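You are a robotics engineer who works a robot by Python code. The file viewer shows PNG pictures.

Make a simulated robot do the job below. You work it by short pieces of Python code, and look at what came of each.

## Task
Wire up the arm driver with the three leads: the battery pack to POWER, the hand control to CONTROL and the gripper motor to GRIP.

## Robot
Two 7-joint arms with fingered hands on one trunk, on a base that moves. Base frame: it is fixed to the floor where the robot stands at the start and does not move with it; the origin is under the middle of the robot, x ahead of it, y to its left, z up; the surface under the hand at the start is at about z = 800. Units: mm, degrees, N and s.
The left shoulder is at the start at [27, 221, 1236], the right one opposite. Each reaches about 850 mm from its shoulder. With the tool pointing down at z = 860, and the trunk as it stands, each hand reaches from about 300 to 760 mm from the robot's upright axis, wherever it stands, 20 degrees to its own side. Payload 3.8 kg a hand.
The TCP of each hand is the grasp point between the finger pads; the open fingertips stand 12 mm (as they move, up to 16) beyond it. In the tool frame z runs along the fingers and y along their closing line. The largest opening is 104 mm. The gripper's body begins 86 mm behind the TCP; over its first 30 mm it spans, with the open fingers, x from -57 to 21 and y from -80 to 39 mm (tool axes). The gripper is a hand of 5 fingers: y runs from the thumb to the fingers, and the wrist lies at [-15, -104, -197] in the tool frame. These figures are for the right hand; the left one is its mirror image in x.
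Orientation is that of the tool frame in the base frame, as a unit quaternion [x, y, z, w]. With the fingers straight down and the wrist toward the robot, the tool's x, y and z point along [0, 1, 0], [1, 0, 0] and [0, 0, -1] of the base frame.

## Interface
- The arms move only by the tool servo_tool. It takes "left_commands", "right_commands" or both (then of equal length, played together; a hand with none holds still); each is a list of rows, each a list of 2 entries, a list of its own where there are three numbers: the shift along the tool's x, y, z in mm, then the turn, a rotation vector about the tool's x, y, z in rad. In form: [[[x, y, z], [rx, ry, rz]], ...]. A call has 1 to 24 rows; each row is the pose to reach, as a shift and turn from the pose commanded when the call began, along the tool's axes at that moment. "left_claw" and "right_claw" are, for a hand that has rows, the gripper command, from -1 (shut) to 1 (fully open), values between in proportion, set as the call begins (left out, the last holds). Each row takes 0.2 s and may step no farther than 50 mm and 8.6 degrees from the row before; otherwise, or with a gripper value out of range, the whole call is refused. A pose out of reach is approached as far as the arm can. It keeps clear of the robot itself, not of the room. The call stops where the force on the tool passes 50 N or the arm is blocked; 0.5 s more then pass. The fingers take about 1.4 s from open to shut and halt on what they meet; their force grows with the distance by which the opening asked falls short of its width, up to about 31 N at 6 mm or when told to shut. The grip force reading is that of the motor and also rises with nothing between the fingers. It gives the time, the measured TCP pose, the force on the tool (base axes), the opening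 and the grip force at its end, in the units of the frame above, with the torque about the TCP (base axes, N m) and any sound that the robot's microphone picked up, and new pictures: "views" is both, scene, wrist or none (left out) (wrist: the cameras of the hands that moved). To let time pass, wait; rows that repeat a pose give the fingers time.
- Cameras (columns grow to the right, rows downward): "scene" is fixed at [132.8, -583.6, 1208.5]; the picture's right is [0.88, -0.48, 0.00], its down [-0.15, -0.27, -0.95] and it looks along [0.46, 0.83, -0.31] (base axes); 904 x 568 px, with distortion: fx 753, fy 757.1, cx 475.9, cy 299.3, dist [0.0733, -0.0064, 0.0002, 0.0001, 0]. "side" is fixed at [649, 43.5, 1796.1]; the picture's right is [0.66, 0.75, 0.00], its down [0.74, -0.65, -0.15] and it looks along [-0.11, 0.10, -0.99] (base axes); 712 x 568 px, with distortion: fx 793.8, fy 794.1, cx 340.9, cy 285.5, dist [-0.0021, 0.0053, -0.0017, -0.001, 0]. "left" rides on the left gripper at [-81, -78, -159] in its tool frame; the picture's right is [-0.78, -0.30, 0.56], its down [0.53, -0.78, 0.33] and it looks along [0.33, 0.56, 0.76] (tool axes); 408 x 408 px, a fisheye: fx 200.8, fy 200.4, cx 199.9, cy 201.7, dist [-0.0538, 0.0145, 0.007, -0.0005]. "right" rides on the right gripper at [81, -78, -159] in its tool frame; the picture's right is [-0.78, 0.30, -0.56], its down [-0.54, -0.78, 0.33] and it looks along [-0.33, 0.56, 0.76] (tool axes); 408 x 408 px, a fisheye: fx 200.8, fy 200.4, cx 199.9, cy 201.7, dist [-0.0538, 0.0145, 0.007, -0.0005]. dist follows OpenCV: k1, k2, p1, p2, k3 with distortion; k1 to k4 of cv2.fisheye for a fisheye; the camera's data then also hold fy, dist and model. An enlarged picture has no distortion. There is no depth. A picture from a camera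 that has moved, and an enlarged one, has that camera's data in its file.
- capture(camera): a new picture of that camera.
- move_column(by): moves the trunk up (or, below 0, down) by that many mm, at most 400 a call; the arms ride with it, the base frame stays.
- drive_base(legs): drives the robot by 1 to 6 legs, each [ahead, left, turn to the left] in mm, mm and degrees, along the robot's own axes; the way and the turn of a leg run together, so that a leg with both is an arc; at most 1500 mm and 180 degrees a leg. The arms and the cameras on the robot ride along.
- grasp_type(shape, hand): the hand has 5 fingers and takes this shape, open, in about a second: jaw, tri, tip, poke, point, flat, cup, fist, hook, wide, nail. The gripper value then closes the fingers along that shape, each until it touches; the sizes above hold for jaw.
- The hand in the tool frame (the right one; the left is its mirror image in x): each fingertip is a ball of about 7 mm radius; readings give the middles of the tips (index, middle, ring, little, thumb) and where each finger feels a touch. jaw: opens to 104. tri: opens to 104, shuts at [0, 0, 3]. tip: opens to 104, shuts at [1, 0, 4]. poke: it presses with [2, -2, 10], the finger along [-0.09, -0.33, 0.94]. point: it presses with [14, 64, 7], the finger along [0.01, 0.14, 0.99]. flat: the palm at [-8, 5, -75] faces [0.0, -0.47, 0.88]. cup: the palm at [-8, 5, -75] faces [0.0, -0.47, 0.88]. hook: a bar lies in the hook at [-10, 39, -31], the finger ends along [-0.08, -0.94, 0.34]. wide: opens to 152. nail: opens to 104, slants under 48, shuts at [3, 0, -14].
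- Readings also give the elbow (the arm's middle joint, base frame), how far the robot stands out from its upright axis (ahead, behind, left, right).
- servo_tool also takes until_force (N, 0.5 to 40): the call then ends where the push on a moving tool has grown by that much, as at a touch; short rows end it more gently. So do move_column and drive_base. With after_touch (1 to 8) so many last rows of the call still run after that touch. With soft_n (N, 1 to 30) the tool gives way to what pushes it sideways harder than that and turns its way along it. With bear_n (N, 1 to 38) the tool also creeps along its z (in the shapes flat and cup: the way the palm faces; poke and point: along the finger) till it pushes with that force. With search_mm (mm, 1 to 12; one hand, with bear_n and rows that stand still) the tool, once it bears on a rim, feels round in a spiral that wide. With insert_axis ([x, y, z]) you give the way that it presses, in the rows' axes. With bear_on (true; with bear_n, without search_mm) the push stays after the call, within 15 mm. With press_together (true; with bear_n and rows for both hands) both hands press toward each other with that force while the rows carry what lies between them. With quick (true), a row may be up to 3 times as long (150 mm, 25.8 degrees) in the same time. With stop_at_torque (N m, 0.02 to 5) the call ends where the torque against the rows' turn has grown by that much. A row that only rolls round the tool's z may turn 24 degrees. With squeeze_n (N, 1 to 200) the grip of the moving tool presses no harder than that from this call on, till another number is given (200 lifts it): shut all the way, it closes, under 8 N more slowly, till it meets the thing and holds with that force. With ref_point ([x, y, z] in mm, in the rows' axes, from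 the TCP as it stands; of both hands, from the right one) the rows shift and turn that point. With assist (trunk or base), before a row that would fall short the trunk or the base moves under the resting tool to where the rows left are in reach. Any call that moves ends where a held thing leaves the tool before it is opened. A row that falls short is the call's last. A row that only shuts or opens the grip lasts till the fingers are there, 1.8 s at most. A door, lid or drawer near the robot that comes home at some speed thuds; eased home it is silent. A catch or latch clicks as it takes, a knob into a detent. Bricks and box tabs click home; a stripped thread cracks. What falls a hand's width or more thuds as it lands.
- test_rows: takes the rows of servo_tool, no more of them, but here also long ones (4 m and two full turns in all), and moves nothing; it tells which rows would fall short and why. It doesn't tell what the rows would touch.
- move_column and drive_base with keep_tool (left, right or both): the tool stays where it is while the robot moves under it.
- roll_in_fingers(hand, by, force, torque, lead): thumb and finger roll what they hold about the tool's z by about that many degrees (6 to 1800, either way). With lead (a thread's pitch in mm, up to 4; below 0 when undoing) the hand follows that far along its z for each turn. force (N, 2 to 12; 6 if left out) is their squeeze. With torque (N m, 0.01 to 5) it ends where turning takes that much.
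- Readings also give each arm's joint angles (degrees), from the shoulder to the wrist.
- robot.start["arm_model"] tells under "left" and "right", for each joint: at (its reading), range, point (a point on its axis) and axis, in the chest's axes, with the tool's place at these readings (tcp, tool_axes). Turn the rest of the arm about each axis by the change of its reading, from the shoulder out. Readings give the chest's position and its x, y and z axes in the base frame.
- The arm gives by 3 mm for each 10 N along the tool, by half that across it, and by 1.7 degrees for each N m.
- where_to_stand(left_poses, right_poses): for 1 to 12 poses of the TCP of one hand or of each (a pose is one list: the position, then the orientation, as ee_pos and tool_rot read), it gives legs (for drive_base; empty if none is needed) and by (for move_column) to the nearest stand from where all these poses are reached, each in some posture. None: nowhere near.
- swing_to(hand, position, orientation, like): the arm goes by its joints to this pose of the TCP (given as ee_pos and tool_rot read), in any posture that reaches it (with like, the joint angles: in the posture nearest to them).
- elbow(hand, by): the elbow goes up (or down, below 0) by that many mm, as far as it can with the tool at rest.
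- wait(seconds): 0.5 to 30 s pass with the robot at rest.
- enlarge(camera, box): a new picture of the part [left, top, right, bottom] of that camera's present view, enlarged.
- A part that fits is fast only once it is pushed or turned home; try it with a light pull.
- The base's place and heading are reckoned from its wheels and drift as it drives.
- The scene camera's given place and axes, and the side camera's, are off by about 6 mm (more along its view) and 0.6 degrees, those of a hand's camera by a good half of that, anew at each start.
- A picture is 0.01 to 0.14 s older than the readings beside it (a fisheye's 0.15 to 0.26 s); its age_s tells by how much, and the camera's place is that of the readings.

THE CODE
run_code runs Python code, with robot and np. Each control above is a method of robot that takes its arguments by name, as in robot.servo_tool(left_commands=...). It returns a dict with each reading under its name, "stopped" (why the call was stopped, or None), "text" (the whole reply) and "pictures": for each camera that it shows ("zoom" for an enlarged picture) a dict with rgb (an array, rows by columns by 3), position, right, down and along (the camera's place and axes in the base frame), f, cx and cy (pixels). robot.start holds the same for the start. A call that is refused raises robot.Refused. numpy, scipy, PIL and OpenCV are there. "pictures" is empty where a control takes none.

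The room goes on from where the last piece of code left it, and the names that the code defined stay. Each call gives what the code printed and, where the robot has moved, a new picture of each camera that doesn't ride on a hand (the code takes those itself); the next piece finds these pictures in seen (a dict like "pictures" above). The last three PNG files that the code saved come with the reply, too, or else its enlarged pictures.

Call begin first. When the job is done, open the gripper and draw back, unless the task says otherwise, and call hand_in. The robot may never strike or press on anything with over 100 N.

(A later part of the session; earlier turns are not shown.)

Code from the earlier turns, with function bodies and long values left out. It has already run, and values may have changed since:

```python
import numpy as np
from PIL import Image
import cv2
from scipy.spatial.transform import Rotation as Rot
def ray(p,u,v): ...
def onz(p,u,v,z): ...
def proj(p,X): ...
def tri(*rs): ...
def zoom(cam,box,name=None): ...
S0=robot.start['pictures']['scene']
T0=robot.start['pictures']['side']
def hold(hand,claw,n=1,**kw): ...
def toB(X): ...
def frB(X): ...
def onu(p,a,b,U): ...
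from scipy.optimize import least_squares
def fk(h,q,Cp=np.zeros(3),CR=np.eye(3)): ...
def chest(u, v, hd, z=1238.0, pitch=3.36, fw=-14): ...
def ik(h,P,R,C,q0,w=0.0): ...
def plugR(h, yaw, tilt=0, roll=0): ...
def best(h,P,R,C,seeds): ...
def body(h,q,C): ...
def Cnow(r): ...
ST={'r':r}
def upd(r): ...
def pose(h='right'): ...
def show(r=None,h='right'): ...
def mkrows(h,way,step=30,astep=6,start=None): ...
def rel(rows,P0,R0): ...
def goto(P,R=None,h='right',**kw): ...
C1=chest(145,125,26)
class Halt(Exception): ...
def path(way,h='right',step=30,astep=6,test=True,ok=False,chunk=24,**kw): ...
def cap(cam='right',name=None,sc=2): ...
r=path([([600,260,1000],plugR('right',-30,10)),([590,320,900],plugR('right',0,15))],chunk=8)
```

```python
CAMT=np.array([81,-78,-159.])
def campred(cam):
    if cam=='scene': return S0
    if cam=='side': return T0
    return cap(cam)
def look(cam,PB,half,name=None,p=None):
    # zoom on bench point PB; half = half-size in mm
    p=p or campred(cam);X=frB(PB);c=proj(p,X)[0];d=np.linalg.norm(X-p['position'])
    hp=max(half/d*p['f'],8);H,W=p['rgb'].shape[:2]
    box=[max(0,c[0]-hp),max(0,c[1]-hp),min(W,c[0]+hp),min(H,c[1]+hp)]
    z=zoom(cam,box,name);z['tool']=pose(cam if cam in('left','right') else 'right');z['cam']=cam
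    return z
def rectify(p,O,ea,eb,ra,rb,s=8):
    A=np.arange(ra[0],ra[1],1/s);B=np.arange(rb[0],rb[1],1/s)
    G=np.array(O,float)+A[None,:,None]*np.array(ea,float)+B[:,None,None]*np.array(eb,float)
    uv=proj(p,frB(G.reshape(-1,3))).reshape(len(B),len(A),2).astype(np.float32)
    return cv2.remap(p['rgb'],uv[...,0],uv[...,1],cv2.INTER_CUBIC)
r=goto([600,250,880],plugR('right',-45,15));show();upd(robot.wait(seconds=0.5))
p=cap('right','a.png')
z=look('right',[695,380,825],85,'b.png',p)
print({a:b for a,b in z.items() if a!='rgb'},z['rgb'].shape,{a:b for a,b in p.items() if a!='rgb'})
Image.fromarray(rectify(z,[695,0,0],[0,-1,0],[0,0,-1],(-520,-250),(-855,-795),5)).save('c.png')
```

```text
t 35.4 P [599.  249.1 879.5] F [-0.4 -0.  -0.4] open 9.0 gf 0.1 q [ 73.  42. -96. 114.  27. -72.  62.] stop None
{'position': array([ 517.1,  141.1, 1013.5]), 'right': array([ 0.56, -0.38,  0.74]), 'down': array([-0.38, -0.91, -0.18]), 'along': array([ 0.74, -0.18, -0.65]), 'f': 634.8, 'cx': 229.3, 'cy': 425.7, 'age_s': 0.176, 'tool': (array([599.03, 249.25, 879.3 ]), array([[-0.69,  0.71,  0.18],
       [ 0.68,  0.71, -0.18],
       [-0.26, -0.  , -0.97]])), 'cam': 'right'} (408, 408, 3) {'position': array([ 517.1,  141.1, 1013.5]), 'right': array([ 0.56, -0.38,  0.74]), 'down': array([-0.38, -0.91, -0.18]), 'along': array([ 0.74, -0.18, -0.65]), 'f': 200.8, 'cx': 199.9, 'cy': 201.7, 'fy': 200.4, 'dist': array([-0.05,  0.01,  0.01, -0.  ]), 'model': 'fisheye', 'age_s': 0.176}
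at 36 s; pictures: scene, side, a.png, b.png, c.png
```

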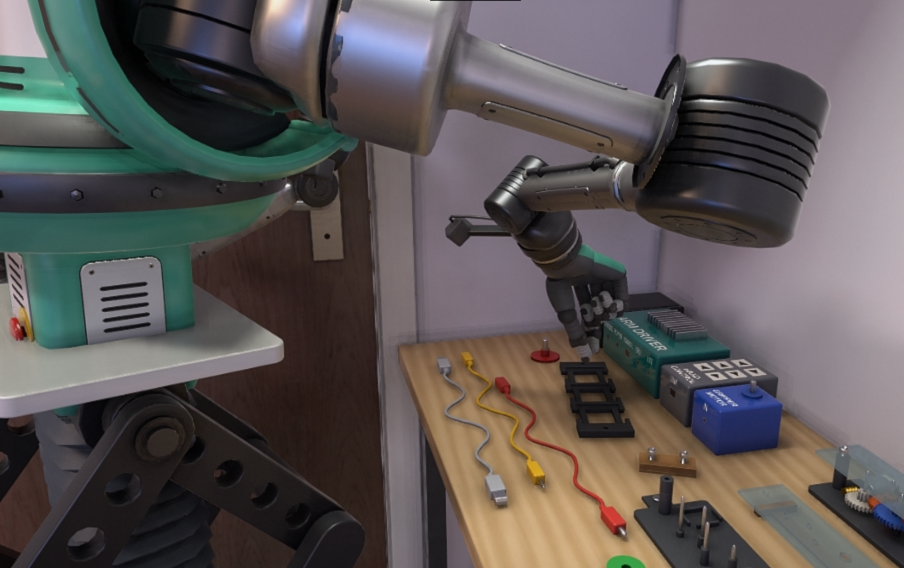

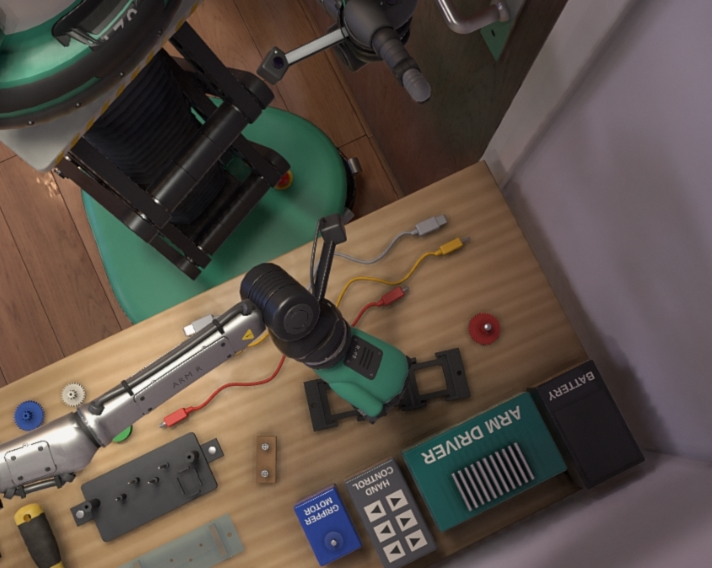

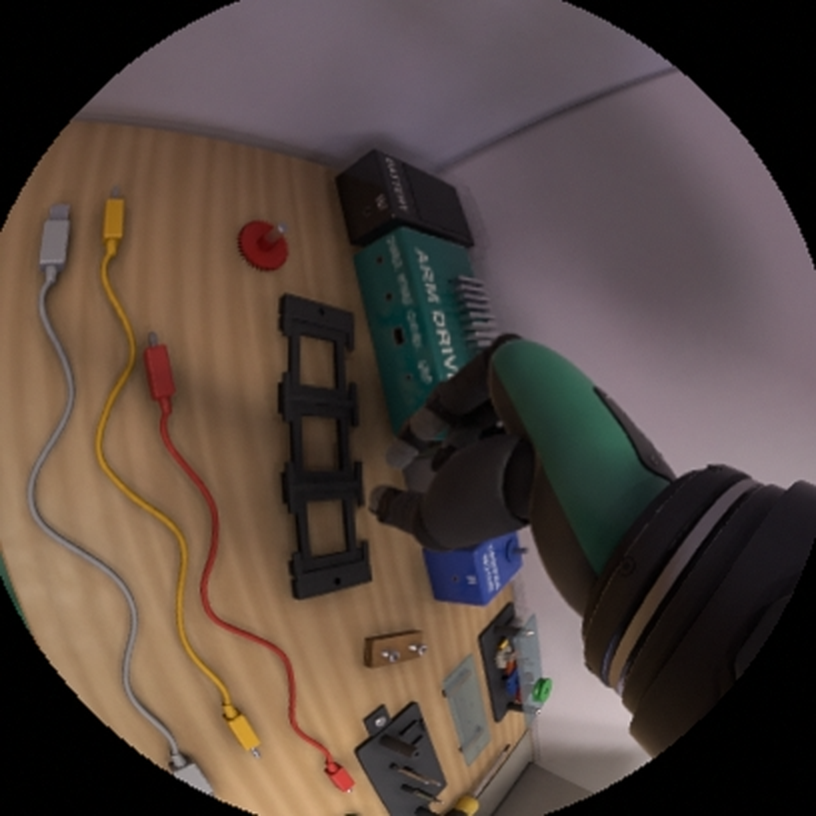

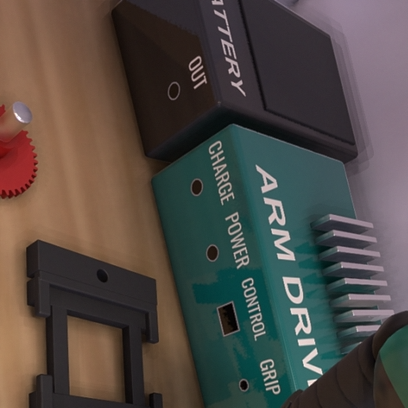

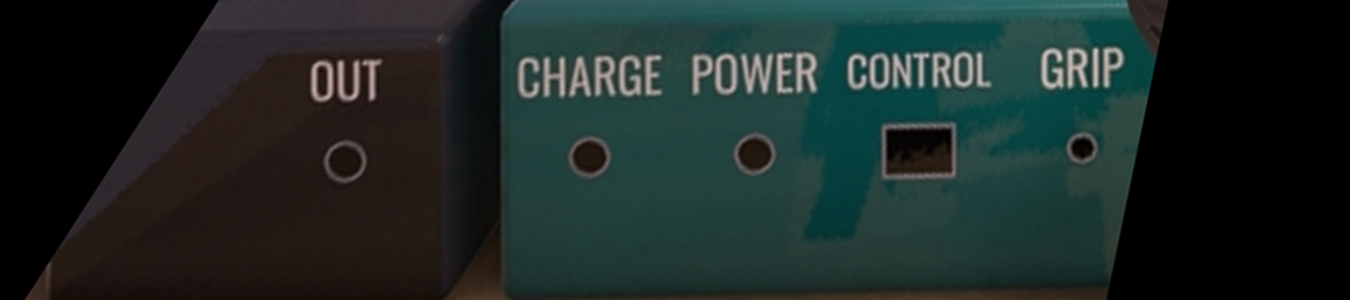

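```python
SOCK={'OUT':[695,451,823],'CHARGE':[695,402,824],'POWER':[695,369,824],'CONTROL':[695,336,825],'GRIP':[695,303,825],'LIFT':[695,270,826],'LINK':[695,207,826],'IN':[695,136,827]}
SOCK={k:np.array(v,float) for k,v in SOCK.items()}
KIND={'OUT':3.85,'CHARGE':3.85,'POWER':3.85,'CONTROL':'r','GRIP':2.85,'LIFT':2.85,'LINK':'r','IN':2.85}
def templ(k,s=10):
    n=int(9.5*s);y,x=np.mgrid[-n:n+1,-n:n+1]/s
    if k=='r': d=np.maximum(abs(x)-7.1,abs(y)-5.1)
    else: d=np.hypot(x,y)-k
    t=np.exp(-(d/0.45)**2).astype(np.float32)
    m=int((6.3 if k=='r' else k+1.3)*s);mx=int((8.3 if k=='r' else k+1.3)*s)
    return t[n-m:n+m+1,n-mx:n+mx+1]
def findsock(z,name,R=15,P=None):
    P=SOCK[name] if P is None else P;s=10
    im=rectify(z,P,[0,-1,0],[0,0,-1],(-R,R),(-R+3,R-3),s)
    g=im.min(2).astype(np.float32);t=templ(KIND[name])
    c=cv2.matchTemplate(g,t,cv2.TM_CCOEFF_NORMED);j,i=np.unravel_index(np.argmax(c),c.shape)
    ci,cj=i+t.shape[1]//2,j+t.shape[0]//2
    X=P+np.array([0,-(ci/s-R),-(cj/s-R+3)])
    im=im.copy();cv2.drawMarker(im,(int(ci),int(cj)),(255,0,0),cv2.MARKER_CROSS,14,1)
    return X,proj(z,frB(X))[0],float(c.max()),im
handmask=np.array([(365,500),(380,440),(420,390),(480,335),(530,325),(816,420),(816,816),(640,740),(560,600),(520,540),(440,560)],np.float32)/2
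def visible(p,X):
    c=proj(p,frB(X))[0];d=frB(X)-p['position']
    return d@p['along']/np.linalg.norm(d)>0.62 and cv2.pointPolygonTest(handmask,(float(c[0]),float(c[1])),True)<-4
OBS=[];THUMBS=[]
def observe():
    upd(robot.wait(seconds=0.5));p=cap('right');out=[]
    for n,X in SOCK.items():
        if not visible(p,X): continue
        z=look('right',X,25,None,p);Y,uv,sc,im=findsock(z,n)
        out.append((n,Y[1:].round(1).tolist(),round(sc,2)))
        if sc>0.55: OBS.append((n,{k:v for k,v in z.items() if k!='rgb'},uv));THUMBS.append(cv2.resize(im,(150,120)))
    print(out)
observe()
for P,y,t in [([620,330,885],-45,30),([620,130,885],-60,10),([660,60,890],-45,25),([700,150,900],-10,25),([700,330,900],0,25)]:
    goto(P,plugR('right',y,t),chunk=12);show();observe()
def sheet(ims,w=8):
    ims=list(ims)+[np.zeros_like(ims[0])]*(-len(ims)%w)
    return np.concatenate([np.concatenate(ims[i:i+w],1) for i in range(0,len(ims),w)],0)
Image.fromarray(sheet(THUMBS)).save('a.png')
```

```text
[('OUT', [451.0, 822.6], 0.9), ('CHARGE', [402.1, 823.5], 0.87), ('POWER', [369.1, 824.1], 0.86), ('CONTROL', [336.3, 824.7], 0.91), ('GRIP', [303.6, 825.2], 0.77), ('IN', [138.4, 828.4], 0.75)]
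t 37.5 P [620.9 330.2 886.7] F [-0.7  0.1 -0.1] open 9.0 gf 0.0 q [ 76.  18. -99.  93.  26. -83.  57.] stop None
[('OUT', [448.2, 822.9], 0.89), ('CHARGE', [399.7, 823.6], 0.84), ('POWER', [367.0, 824.1], 0.81), ('CONTROL', [334.4, 824.6], 0.89), ('LINK', [208.0, 826.4], 0.8), ('IN', [137.9, 827.4], 0.69)]
t 39.8 P [619.3 128.9 884.1] F [-0.3 -0.5 -0.2] open 9.0 gf 0.1 q [ 70.  64. -94. 125.  27. -69.  70.] stop None
[('OUT', [454.7, 819.5], 0.92), ('CHARGE', [405.2, 820.6], 0.86), ('POWER', [371.6, 821.4], 0.86), ('CONTROL', [338.2, 822.2], 0.92), ('GRIP', [305.1, 822.9], 0.85), ('LIFT', [272.2, 823.7], 0.85), ('LINK', [209.3, 825.2], 0.82)]
t 41.4 P [660.1  61.  890.3] F [0.  0.  0.1] open 9.0 gf 0.0 q [  73.   75. -100.  127.   20.  -60.   50.] stop None
[('POWER', [374.3, 821.7], 0.86), ('CONTROL', [340.3, 822.6], 0.88), ('GRIP', [306.9, 823.2], 0.86), ('LIFT', [273.5, 824.0], 0.85), ('LINK', [209.6, 825.4], 0.85), ('IN', [137.5, 827.0], 0.78)]
t 43.7 P [700.8 149.9 898.6] F [0.3 0.1 0.2] open 9.0 gf 0.0 q [  82.   66. -103.  111.   46.  -32.    6.] stop None
[('OUT', [458.9, 824.7], 0.21), ('CHARGE', [411.9, 820.8], 0.33), ('POWER', [378.2, 821.5], 0.79), ('CONTROL', [342.7, 822.4], 0.46), ('GRIP', [310.1, 823.2], 0.86), ('LIFT', [276.5, 824.0], 0.87), ('LINK', [212.2, 825.6], 0.85), ('IN', [140.0, 827.4], 0.76)]
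t 46.0 P [699.5 329.4 900.8] F [-0.5  0.1 -0.4] open 9.0 gf 0.0 q [  84.   34. -102.   87.   58.  -34.   -1.] stop None
[('OUT', [459.8, 818.1], 0.94), ('CHARGE', [409.2, 819.7], 0.87), ('POWER', [375.1, 820.8], 0.88), ('CONTROL', [341.4, 821.9], 0.9), ('GRIP', [308.0, 823.0], 0.85), ('LIFT', [275.1, 824.0], 0.85), ('LINK', [212.1, 825.9], 0.82)]
at 46 s; pictures: scene, side, a.png
```

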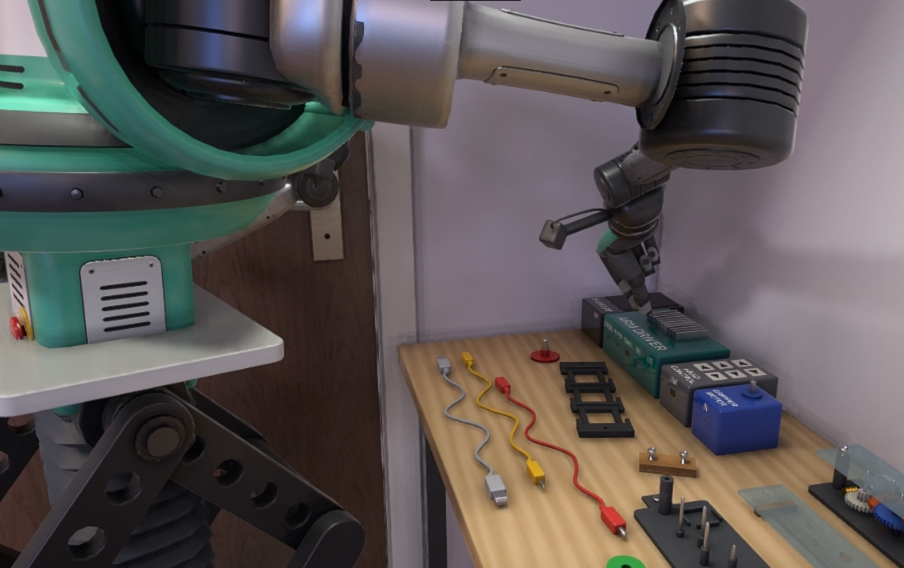

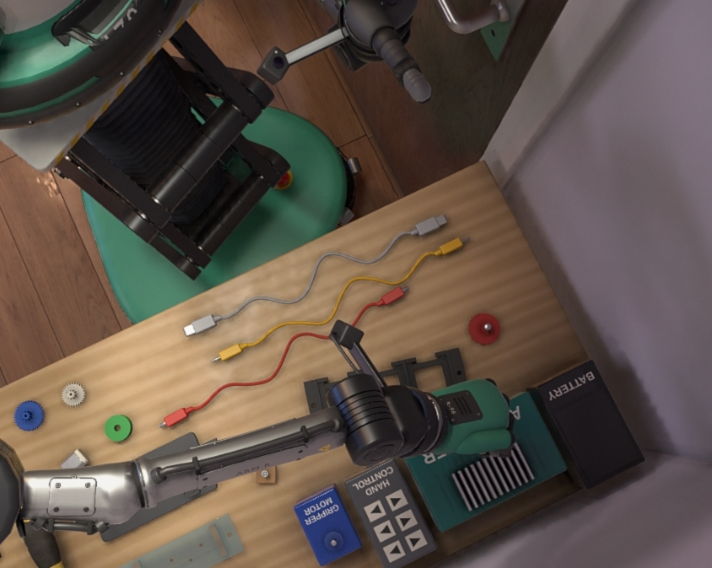

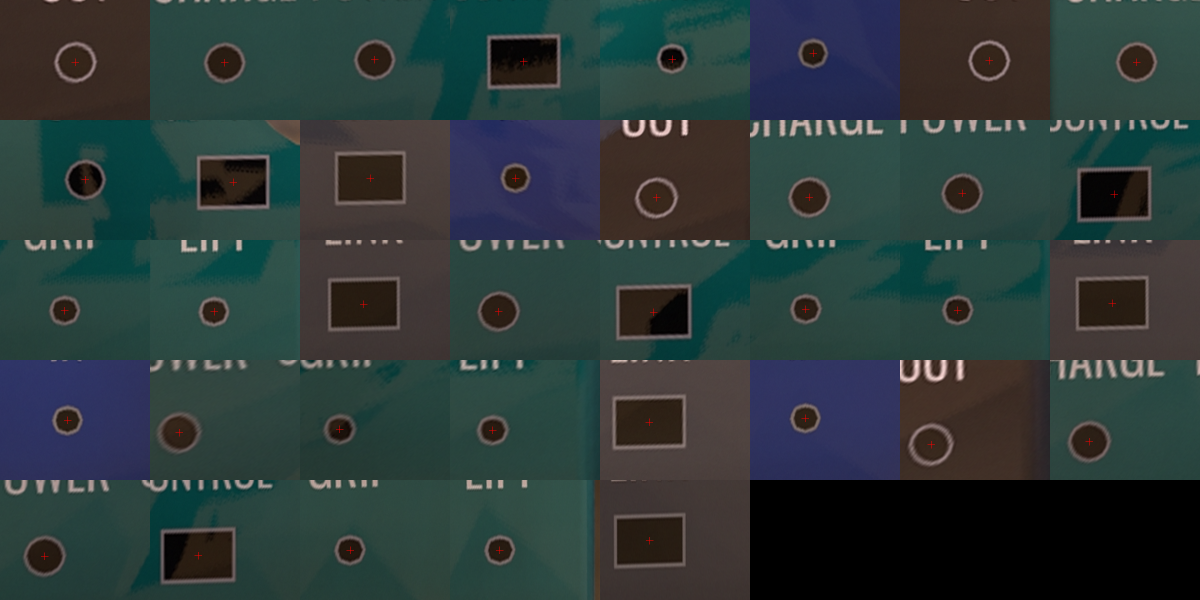

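```python
for P,y,t,ro in [([600,400,890],20,30,0),([560,380,890],55,20,0),([560,330,890],0,10,15),([560,250,900],-70,10,-20)]:
    goto(P,plugR('right',y,t,ro),chunk=12);show();print(toB(ST['r']['right_elbow']));observe()
names=list(SOCK)
def camfix(z,d):
    # d: shift (cam axes) and rotvec (cam axes)
    M=np.array([z['right'],z['down'],z['along']]).T
    M2=M@Rot.from_rotvec(d[3:6]).as_matrix();y=dict(z)
    y['position']=np.array(z['position'])+M@d[:3];y['right'],y['down'],y['along']=M2.T
    return y
def pproj(z,X):
    c=(X-z['position'])@np.array([z['right'],z['down'],z['along']]).T
    return np.array([z['cx']+z['f']*c[0]/c[2],z['cy']+z['f']*c[1]/c[2]]),c[2]
def res(x):
    out=[]
    for n,z,uv in OBS:
        X=frB(x[6+3*names.index(n):][:3]);y=camfix(z,x[:6]);e,d=pproj(y,X);out+=list((e-uv)*d/z['f'])
    return np.r_[out,x[:3]/3*0.3,x[3:6]/0.006*0.3]
x0=np.r_[np.zeros(6),np.concatenate([SOCK[n] for n in names])]
s=least_squares(res,x0,loss='soft_l1',f_scale=0.5)
print(s.x[:3],np.degrees(s.x[3:6]),'rms',np.sqrt(np.mean(s.fun[:-6]**2)))
for i,n in enumerate(names): print(n,s.x[6+3*i:][:3])
print(s.fun[:-6].reshape(-1,2).T)
```

```text
t 47.9 P [599.1 400.4 890.1] F [-0.1  0.2  1.2] open 9.0 gf 0.1 q [  84.   26. -105.   92.   52.  -29.   -7.] stop None
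[ 550.02  -37.87 1180.2 ]
[('CHARGE', [407.9, 822.6], 0.88), ('POWER', [374.6, 823.1], 0.85), ('CONTROL', [341.5, 823.6], 0.92), ('GRIP', [308.6, 824.1], 0.77), ('LIFT', [276.0, 824.5], 0.82)]
t 50.2 P [560.5 380.  891.7] F [-0.4  0.2 -0.1] open 9.0 gf 0.0 q [ 80.  26. -97.  80. 115. -46. -88.] stop None
[ 543.5   -32.86 1168.7 ]
[('OUT', [458.5, 829.5], 0.22), ('CHARGE', [411.5, 821.7], 0.24), ('POWER', [372.3, 830.4], 0.26), ('CONTROL', [332.1, 819.4], 0.3)]
t 53.3 P [559.1 330.4 890.5] F [-0.4 -0.2 -0.3] open 9.0 gf 0.1 q [ 71.  45. -96. 109.  41. -25.  21.] stop None
[ 532.58 -135.79 1147.1 ]
[('CONTROL', [341.4, 824.6], 0.94), ('GRIP', [308.6, 825.1], 0.8), ('LIFT', [275.9, 825.7], 0.78), ('LINK', [213.2, 826.7], 0.82)]
t 57.1 P [559.5 249.2 898.3] F [-0.2 -0.6  0.2] open 9.0 gf 0.0 q [ 70.  32. -83. 104.  51. -93.  72.] stop None
[ 536.46  -68.76 1135.3 ]
[('OUT', [449.7, 816.2], 0.35), ('CHARGE', [400.2, 817.2], 0.63), ('POWER', [366.7, 817.6], 0.89), ('CONTROL', [333.5, 819.4], 0.39), ('GRIP', [300.5, 819.4], 0.9), ('LIFT', [267.8, 820.2], 0.89)]
[-0.77 -0.27 -4.39] [ 0.   -0.09  0.14] rms 0.37699276927490566
OUT [685.09 447.26 829.04]
CHARGE [685.81 400.12 829.06]
POWER [686.51 368.1  828.77]
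CONTROL [687.21 336.06 828.87]
GRIP [687.85 303.98 828.86]
LIFT [688.79 272.13 828.44]
LINK [690.11 209.88 828.34]
IN [691.19 138.24 828.39]
[[-0.58 -0.71 -0.87 -0.75 -0.69 -1.05  0.79  0.77  0.59  0.74  0.72  0.75 -0.21 -0.19 -0.25 -0.17 -0.09 -0.18 -0.06  0.6   0.56  0.64  0.46  0.4   0.16 -0.13
   0.05  0.04  0.12 -0.12  0.11 -0.11 -0.32 -0.26 -0.32 -0.31 -0.27  0.42  0.19  0.26  0.19  0.15 -0.28 -0.29 -0.53 -0.59  0.1   0.18  0.25  0.16]
 [ 0.1  -0.03  0.03 -0.04 -0.15  0.1  -0.07 -0.13 -0.12 -0.21 -0.61 -0.08  0.04  0.26  0.5   0.41  0.43  0.46  0.72  0.02 -0.16 -0.1  -0.06 -0.13  0.03 -0.36
  -0.34 -0.22 -0.23 -0.03  0.18  0.12  0.13  0.13  0.08 -0.01 -0.13 -0.02  0.04  0.2   0.35  0.3  -0.09  0.04 -0.07  0.21  0.07 -0.25 -0.52 -0.86]]
at 58 s; pictures: scene, side, 162_zoom.png, 163_zoom.png, 164_zoom.png
```

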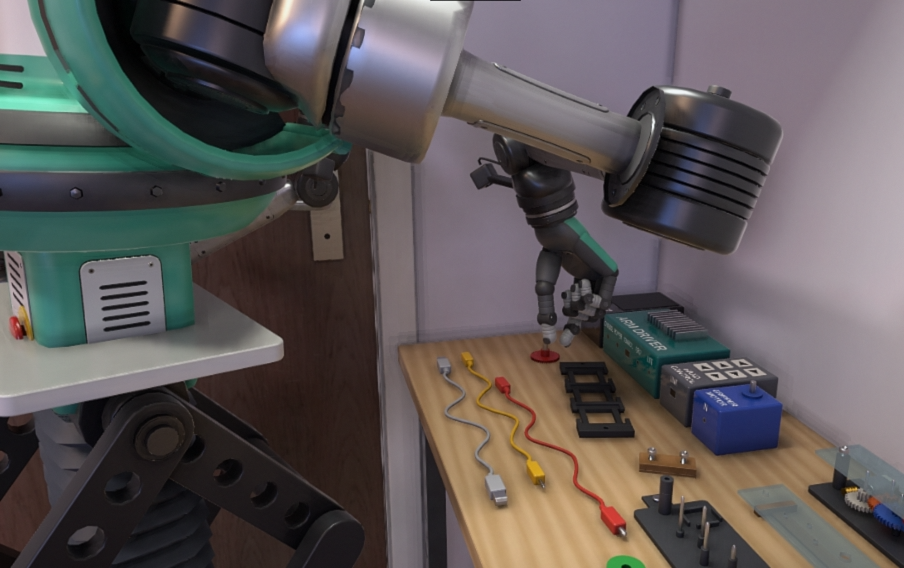

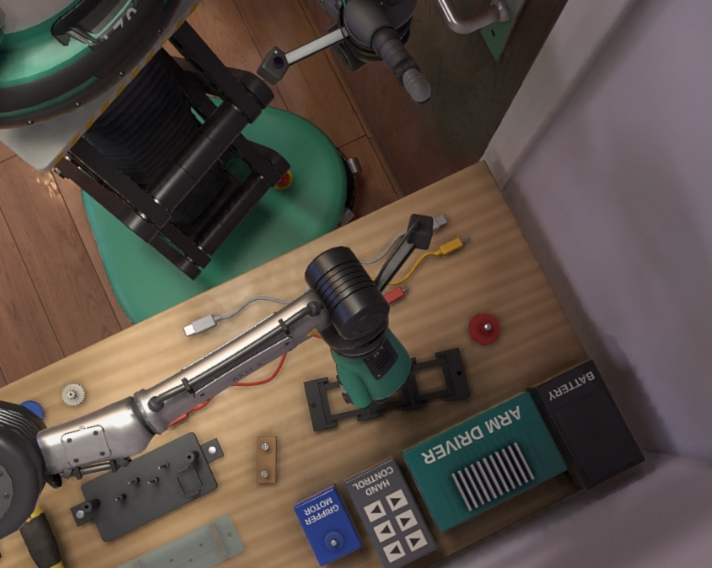

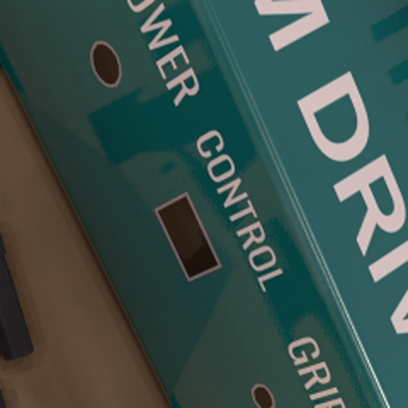

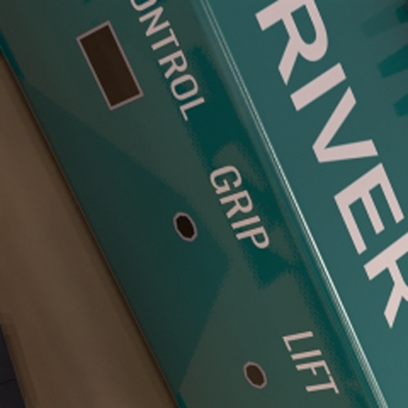

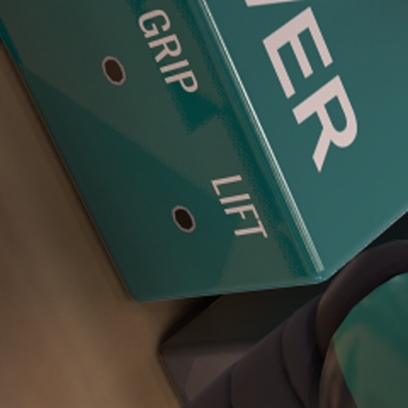

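```python
DR=s.x[:6].copy()
for i,n in enumerate(names): SOCK[n]=s.x[6+3*i:][:3].copy()
YAW=1.15
FIX={'right':DR,'scene':np.zeros(6),'side':np.zeros(6),'left':np.zeros(6)}
def fx(z,cam): return camfix(z,FIX[cam])
def look(cam,PB,half,name=None,p=None):
    p=p or campred(cam);X=frB(PB);c=proj(fx(p,cam),X)[0];d=np.linalg.norm(X-p['position'])
    hp=max(half/d*p['f'],8);H,W=p['rgb'].shape[:2]
    box=[max(0,c[0]-hp),max(0,c[1]-hp),min(W,c[0]+hp),min(H,c[1]+hp)]
    z=fx(zoom(cam,box,name),cam);z['tool']=pose('right');z['cam']=cam
    return z
def topview(z,c,R,zz,s=8,grid=10):
    # picture: right = -v, up = +u
    im=rectify(z,[c[0],c[1],zz],[0,-1,0],[-1,0,0],(-R,R),(-R,R),s).copy()
    if grid:
        for k in range(int(np.ceil((c[1]-R)/grid)),int((c[1]+R)//grid)+1):
            x=int((c[1]+R-k*grid)*s);cv2.line(im,(x,0),(x,8),(255,255,255),1);cv2.putText(im,str(k*grid),(x-12,20),0,0.35,(255,255,255),1)
        for k in range(int(np.ceil((c[0]-R)/grid)),int((c[0]+R)//grid)+1):
            y=int((c[0]+R-k*grid)*s);cv2.line(im,(0,y),(8,y),(255,255,255),1);cv2.putText(im,str(k*grid),(10,y+4),0,0.35,(255,255,255),1)
    return im
V=[]
for P,y,t in [([520,300,880],-90,0),([590,380,880],-10,10),([540,420,880],60,0)]:
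    goto(P,plugR('right',y,t),chunk=12);upd(robot.wait(seconds=0.5));show()
    V.append(look('right',[510,335,808],32))
Image.fromarray(np.concatenate([topview(z,[510,335],30,812) for z in V],1)).save('a.png')
Image.fromarray(np.concatenate([z['rgb'] for z in V],1)).save('b.png')
```

```text
t 59.8 P [520.3 300.3 881.6] F [-0.2 -0.  -0.1] open 9.0 gf 0.2 q [  64.   22.  -89.  109.   26. -102.  109.] stop None
t 64.1 P [591.2 380.3 879.2] F [-0.1 -0.4 -0. ] open 9.0 gf 0.1 q [  81.   26. -101.   92.   52.  -42.   25.] stop None
t 67.5 P [539.1 419.3 879.3] F [-0.5 -0.1 -0. ] open 9.0 gf 0.2 q [ 75.  -0. -86.  42. 113. -76. -89.] stop None
at 67 s; pictures: scene, side, a.png, b.png
```

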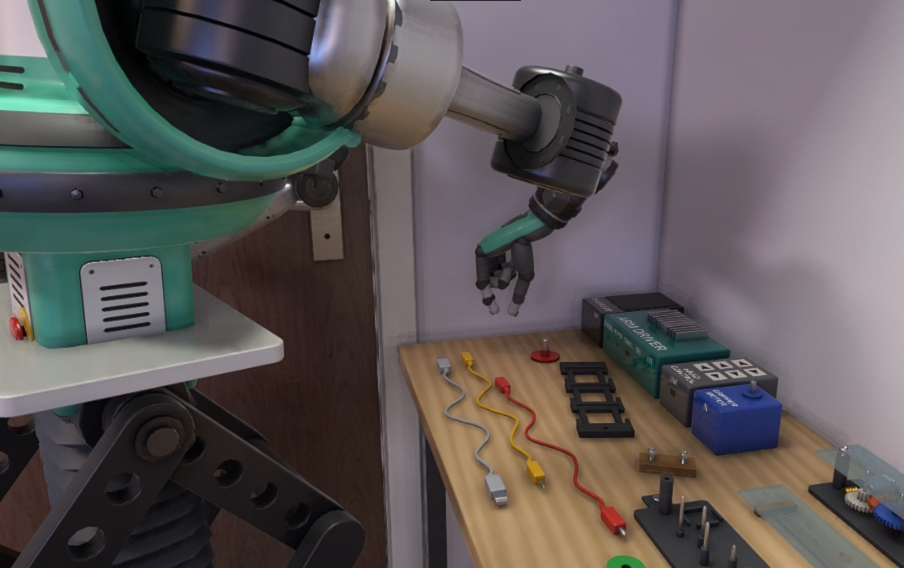

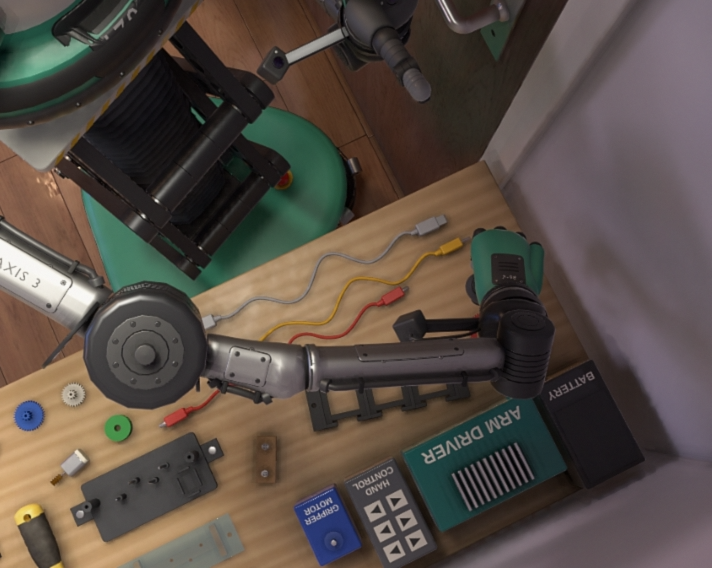

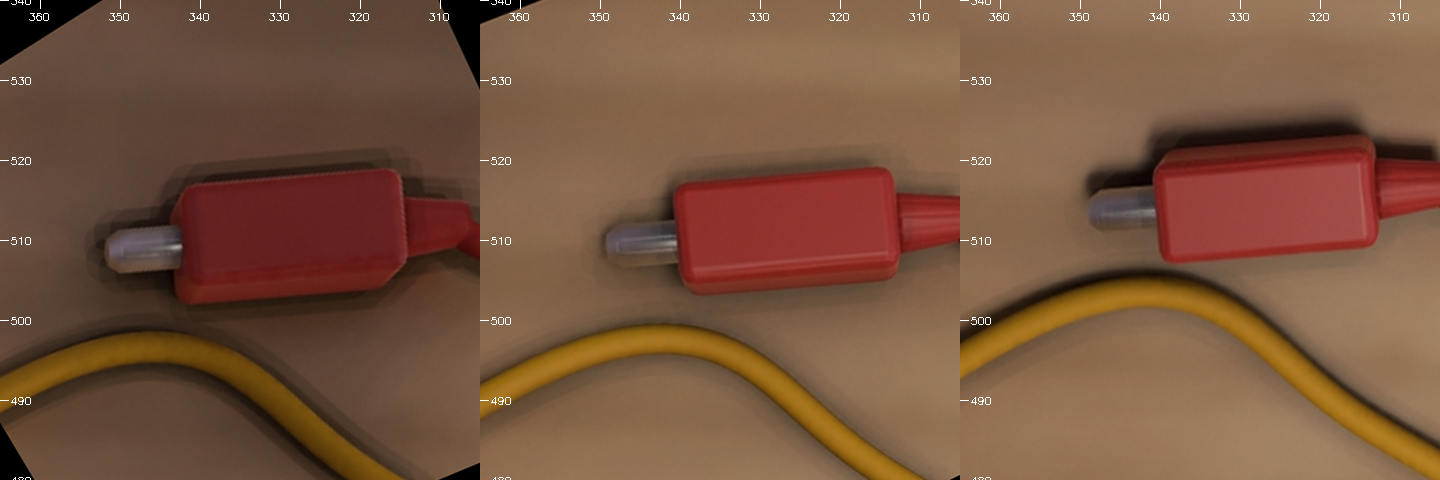

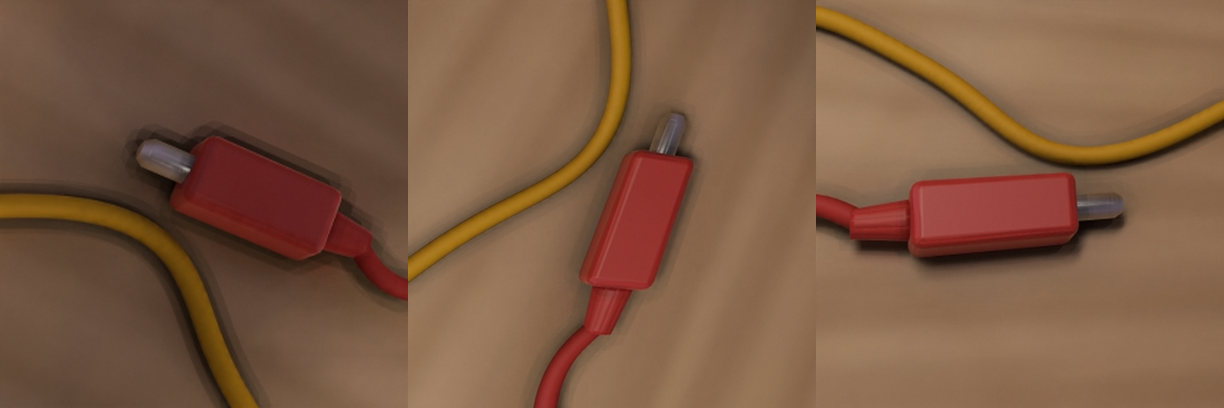

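```python
def settle(P,R,n=2,tol=0.35):
    for i in range(n):
        P0,R0=pose()
        if np.linalg.norm(P0-P)<tol and np.degrees(np.linalg.norm(Rot.from_matrix(R0.T@R).as_rotvec()))<0.3: break
        upd(robot.servo_tool(right_commands=rel([(np.array(P,float),R)],P0,R0)*2))
def move(d,step=30,**kw):
    P,R=pose();return goto(P+np.array(d,float),R,step=step,**kw)
def tips():
    P,R=pose();t=np.array(ST['r']['right_fingertips']);return t[[0,4]]@R.T+P
TILT=15
Rg=plugR('right',94.2,TILT)
goto([542,324,850],Rg,right_claw=-0.62);show();print(toB(ST['r']['right_elbow']))
goto([542,324,818],Rg);show();print(ST['r']['right_fingertips'])
r=goto([542,324,800],Rg,step=1.5,until_force=2,ok=True);show();print(tips());print(r['text'])
z=look('scene',[530,324,812],45,'a.png')
move([0,0,25]);show()
```

```text
t 69.4 P [542.2 325.3 850. ] F [0.5 0.2 0.6] open 18.1 gf 0.1 q [  71.   18.  -88.   63.  113.  -81. -125.] stop None
[ 526.31    1.55 1130.8 ]
t 70.1 P [541.9 323.2 817.9] F [ 0.9 -0.4  1. ] open 18.1 gf 0.1 q [  68.   16.  -88.   58.  112.  -80. -129.] stop None
[[-0.5, 16.0, 4.4], [-8.7, -3.3, -47.6], [-25.5, -6.3, -55.5], [-37.5, -7.8, -62.4], [0.8, -18.3, 3.0]]
STOPPED stopped in row 6 (right hand): the force on the tool changed by as much as was asked; the commanded pose now lies on the row's line, as far along as the tool got
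t 71.8 P [542.4 323.5 812.2] F [ 0.  -0.4  1.5] open 19.2 gf 0.0 q [  68.   15.  -88.   57.  111.  -80. -129.] stop stopped in row 6 (right hand): the force on the tool changed by as much as was asked; the commanded pose now lies on the row's line, as far along as the tool got
[[525.41 322.97 807.59]
 [560.67 324.94 809.06]]
time: 71.8
left_ee_pos: [469.3, 247.3, 1271.4]
left_tool_rot: [0.358, 0.252, 0.536, 0.722]
left_wrist_force: [-0.5, -0.2, 0.5]
left_torque: [0.02, 0.0, 0.01]
left_opening: 103.8
left_grasp_force: 0.1
left_shape: jaw
left_fingertips: [[-5.4, 57.7, 3.8], [10.4, 58.2, 4.1], [28.6, 60.3, 0.4], [43.0, 56.9, -19.0], [-0.3, -59.0, 2.2]]
left_joint angles: [-16.3, 8.9, -13.9, 136.4, -0.6, 50.6, 11.9]
left_elbow: [82.7, 332.1, 954.2]
right_ee_pos: [610.3, 162.5, 812.2]
right_tool_rot: [-0.628, 0.767, 0.084, 0.101]
right_wrist_force: [-0.1, -0.4, 1.5]
right_torque: [0.0, -0.04, 0.02]
right_opening: 19.2
right_grasp_force: 0.0
right_shape: tip
right_fingertips: [[0.4, 17.0, 4.7], [-8.7, -3.3, -47.6], [-25.5, -6.3, -55.5], [-37.5, -7.8, -62.4], [0.8, -18.3, 3.0]]
right_touch: [[2.2, 23.8, 5.8], -, -, -, [3.4, -21.7, 11.8]]
right_joint angles: [67.6, 15.1, -87.9, 56.8, 111.4, -80.3, -129.3]
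right_elbow: [499.6, -128.5, 1113.1]
right joints allow a turn about the tool's z of: [80.0, -70.0]
trunk travel left (down, up): [-311.0, 146.0]
robot x, y, heading: [171.0, 84.8, 10.1]
stands out: [591.0, 352.0, 348.0, 354.0]
chest position: [157.3, 81.8, 1239.4]
chest axes: [[0.9832, 0.1733, -0.0575], [-0.1736, 0.9848, 0.0], [0.0566, 0.01, 0.9983]]
stops so far: 3
stopped in row 6 (right hand): the force on the tool changed by as much as was asked; the commanded pose now lies on the row's line, as far along as the tool got
t 72.5 P [541.4 322.7 838.5] F [-0.6  0.2  1.2] open 19.5 gf 0.0 q [  69.   17.  -87.   61.  111.  -82. -126.] stop None
at 72 s; pictures: scene, side, a.png
```

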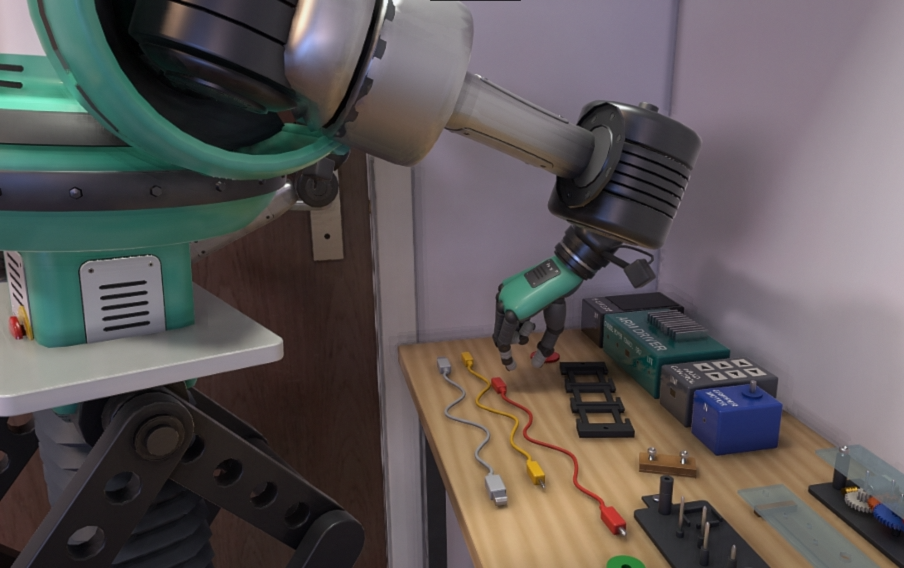

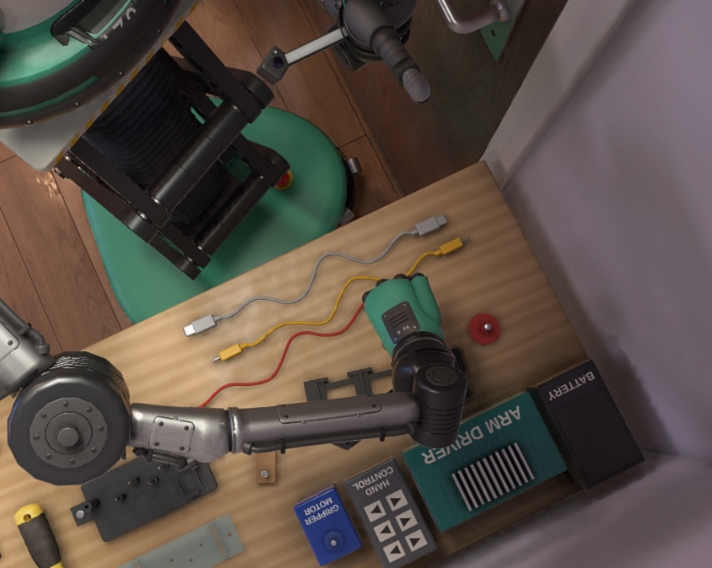

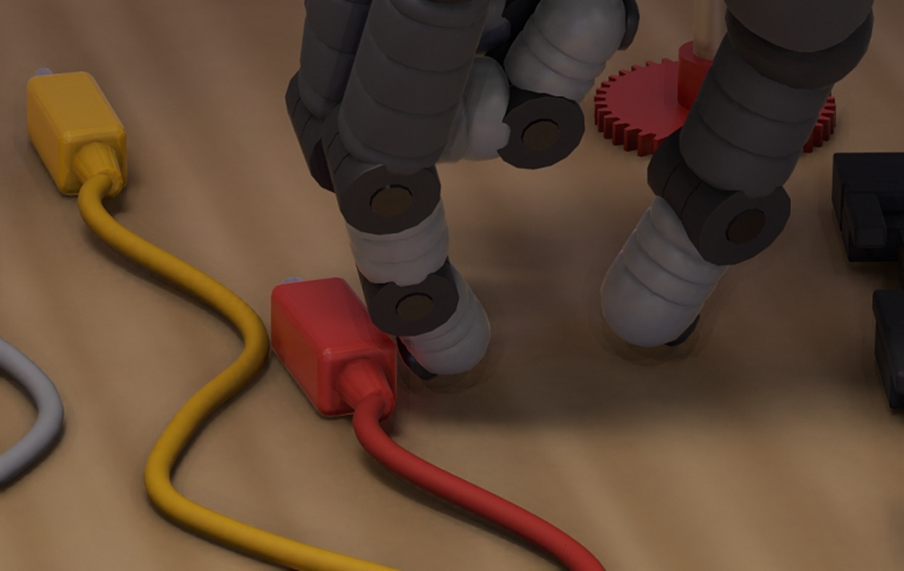

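```python
def unfix(z,d):
    M2=np.array([z['right'],z['down'],z['along']]).T
    M=M2@Rot.from_rotvec(d[3:6]).as_matrix().T;y=dict(z)
    y['position']=z['position']-M@d[:3];y['right'],y['down'],y['along']=M.T;return y
PO=[]
for z,c in zip(V,[(511.8,328.3),(512,326.8),(514.7,326.5)]):
    PO.append((unfix(z,DR),proj(z,frB([*c,812]))[0]))
def res2(x):
    out=list(res(x[:-2]))
    for z,uv in PO:
        e,d=pproj(camfix(z,x[:6]),frB([*x[-2:],812]));out+=list((e-uv)*d/z['f']*2)
    return np.array(out)
s2=least_squares(res2,np.r_[s.x,513,327],loss='soft_l1',f_scale=0.7)
print(s2.x[:3],np.degrees(s2.x[3:6]),'rms',np.sqrt(np.mean(s2.fun[:-12]**2)),s2.fun[-6:]/2,s2.x[-2:])
for i,n in enumerate(names): print(n,s2.x[6+3*i:][:3])
def circ(im,z,X,rad,col=(0,255,0),sc=1):
    e,d=pproj(z,frB(X));cv2.circle(im,tuple(int(a) for a in (e+0.5)*sc),int(rad*z['f']/np.linalg.norm(frB(X)-z['position'])*sc),col,1,cv2.LINE_AA)
upd(robot.wait(seconds=0.5))
z=look('right',pose()[0],35);z0=unfix(z,DR)
im=cv2.resize(z['rgb'],None,fx=2,fy=2,interpolation=cv2.INTER_CUBIC)
for X in tips():
    circ(im,z0,X,7,(255,0,0),2);circ(im,z,X,7,(0,255,0),2);circ(im,camfix(z0,s2.x[:6]),X,7,(0,128,255),2)
Image.fromarray(im).save('a.png')
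```

```text
[ 1.52 -1.   -4.74] [-0.01 -0.34  0.07] rms 0.4174561923986859 [ 0.28 -0.07  0.19 -0.    0.06 -1.3 ] [512.95 327.26]
OUT [685.21 447.79 830.03]
CHARGE [685.99 400.58 830.16]
POWER [686.53 368.55 829.97]
CONTROL [687.43 336.61 830.02]
GRIP [687.9  304.39 830.26]
LIFT [688.8  272.53 829.91]
LINK [690.25 210.34 829.78]
IN [691.51 138.83 829.58]
at 73 s; pictures: scene, side, a.png
```

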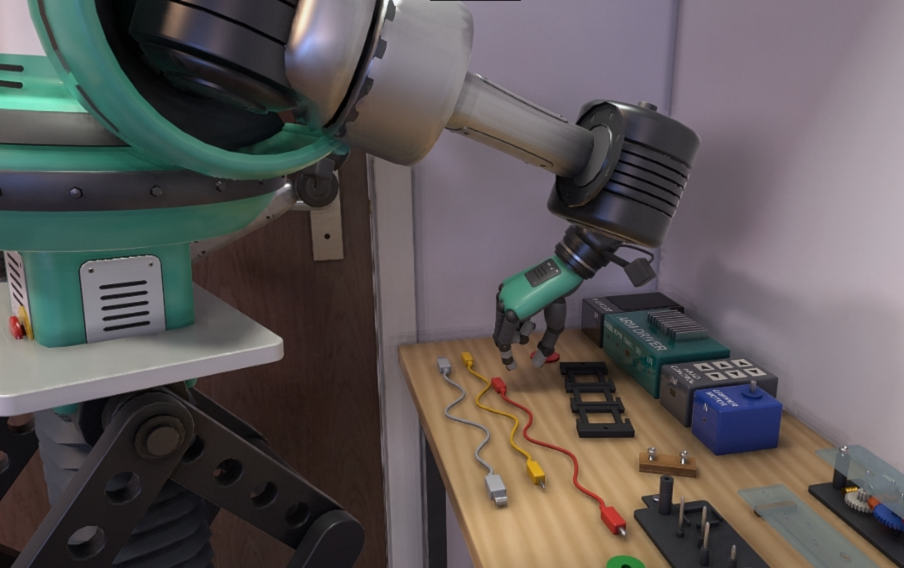

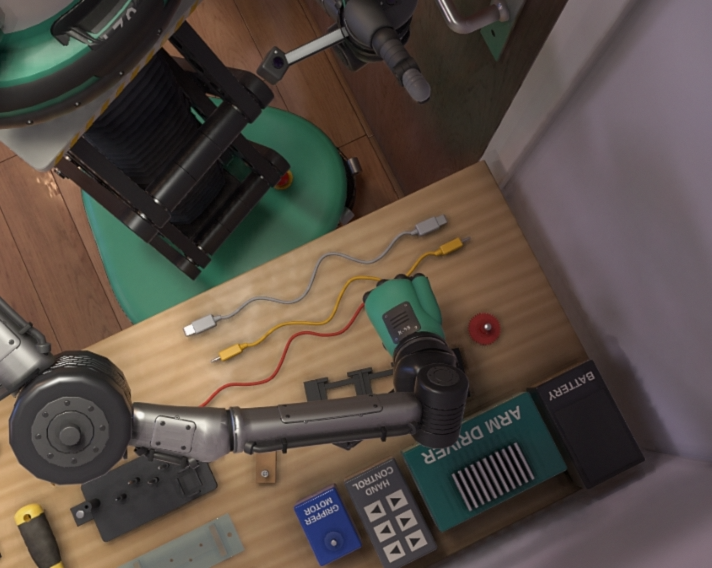

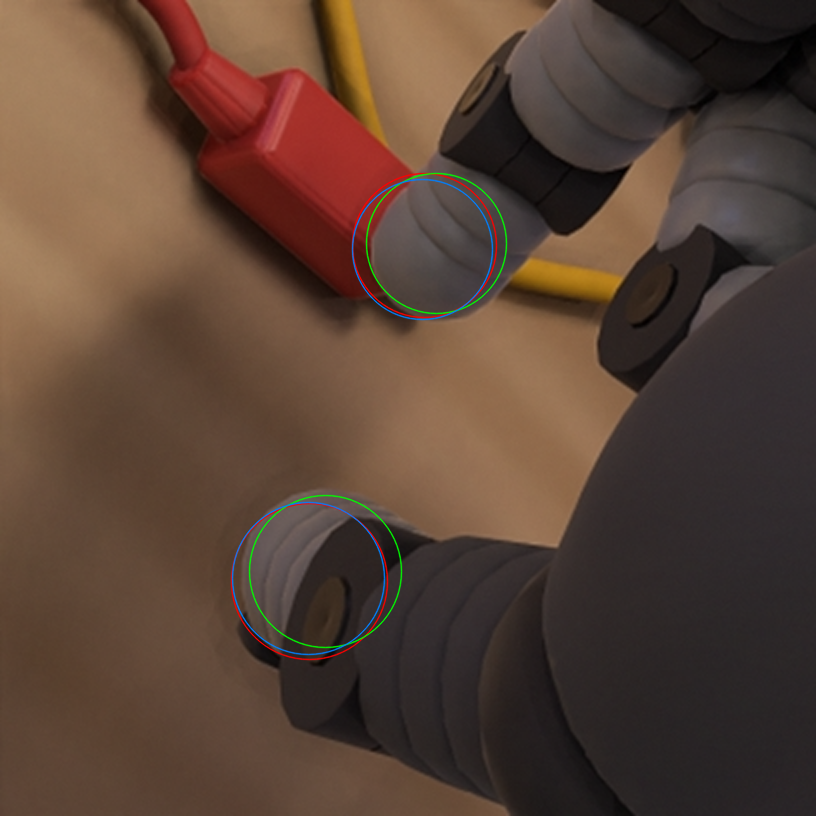

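```python
xx=0.7*s2.x[:-2]+0.3*s.x
FIX['right']=xx[:6].copy()
for i,n in enumerate(names): SOCK[n]=xx[6+3*i:][:3].copy()
goto([510,365,850],Rg);upd(robot.wait(seconds=0.5));show()
z=look('right',[508,327,806],32)
Image.fromarray(np.concatenate([topview(z,[508,327],30,812,10),topview(z,[508,327],30,801.8,10)],1)).save('a.png')
```

```text
t 74.3 P [508.6 366.7 849.2] F [ 0.1 -0.1  0.1] open 19.5 gf 0.0 q [  69.   11.  -86.   60.  110.  -80. -121.] stop None
at 74 s; pictures: scene, side, a.png
```

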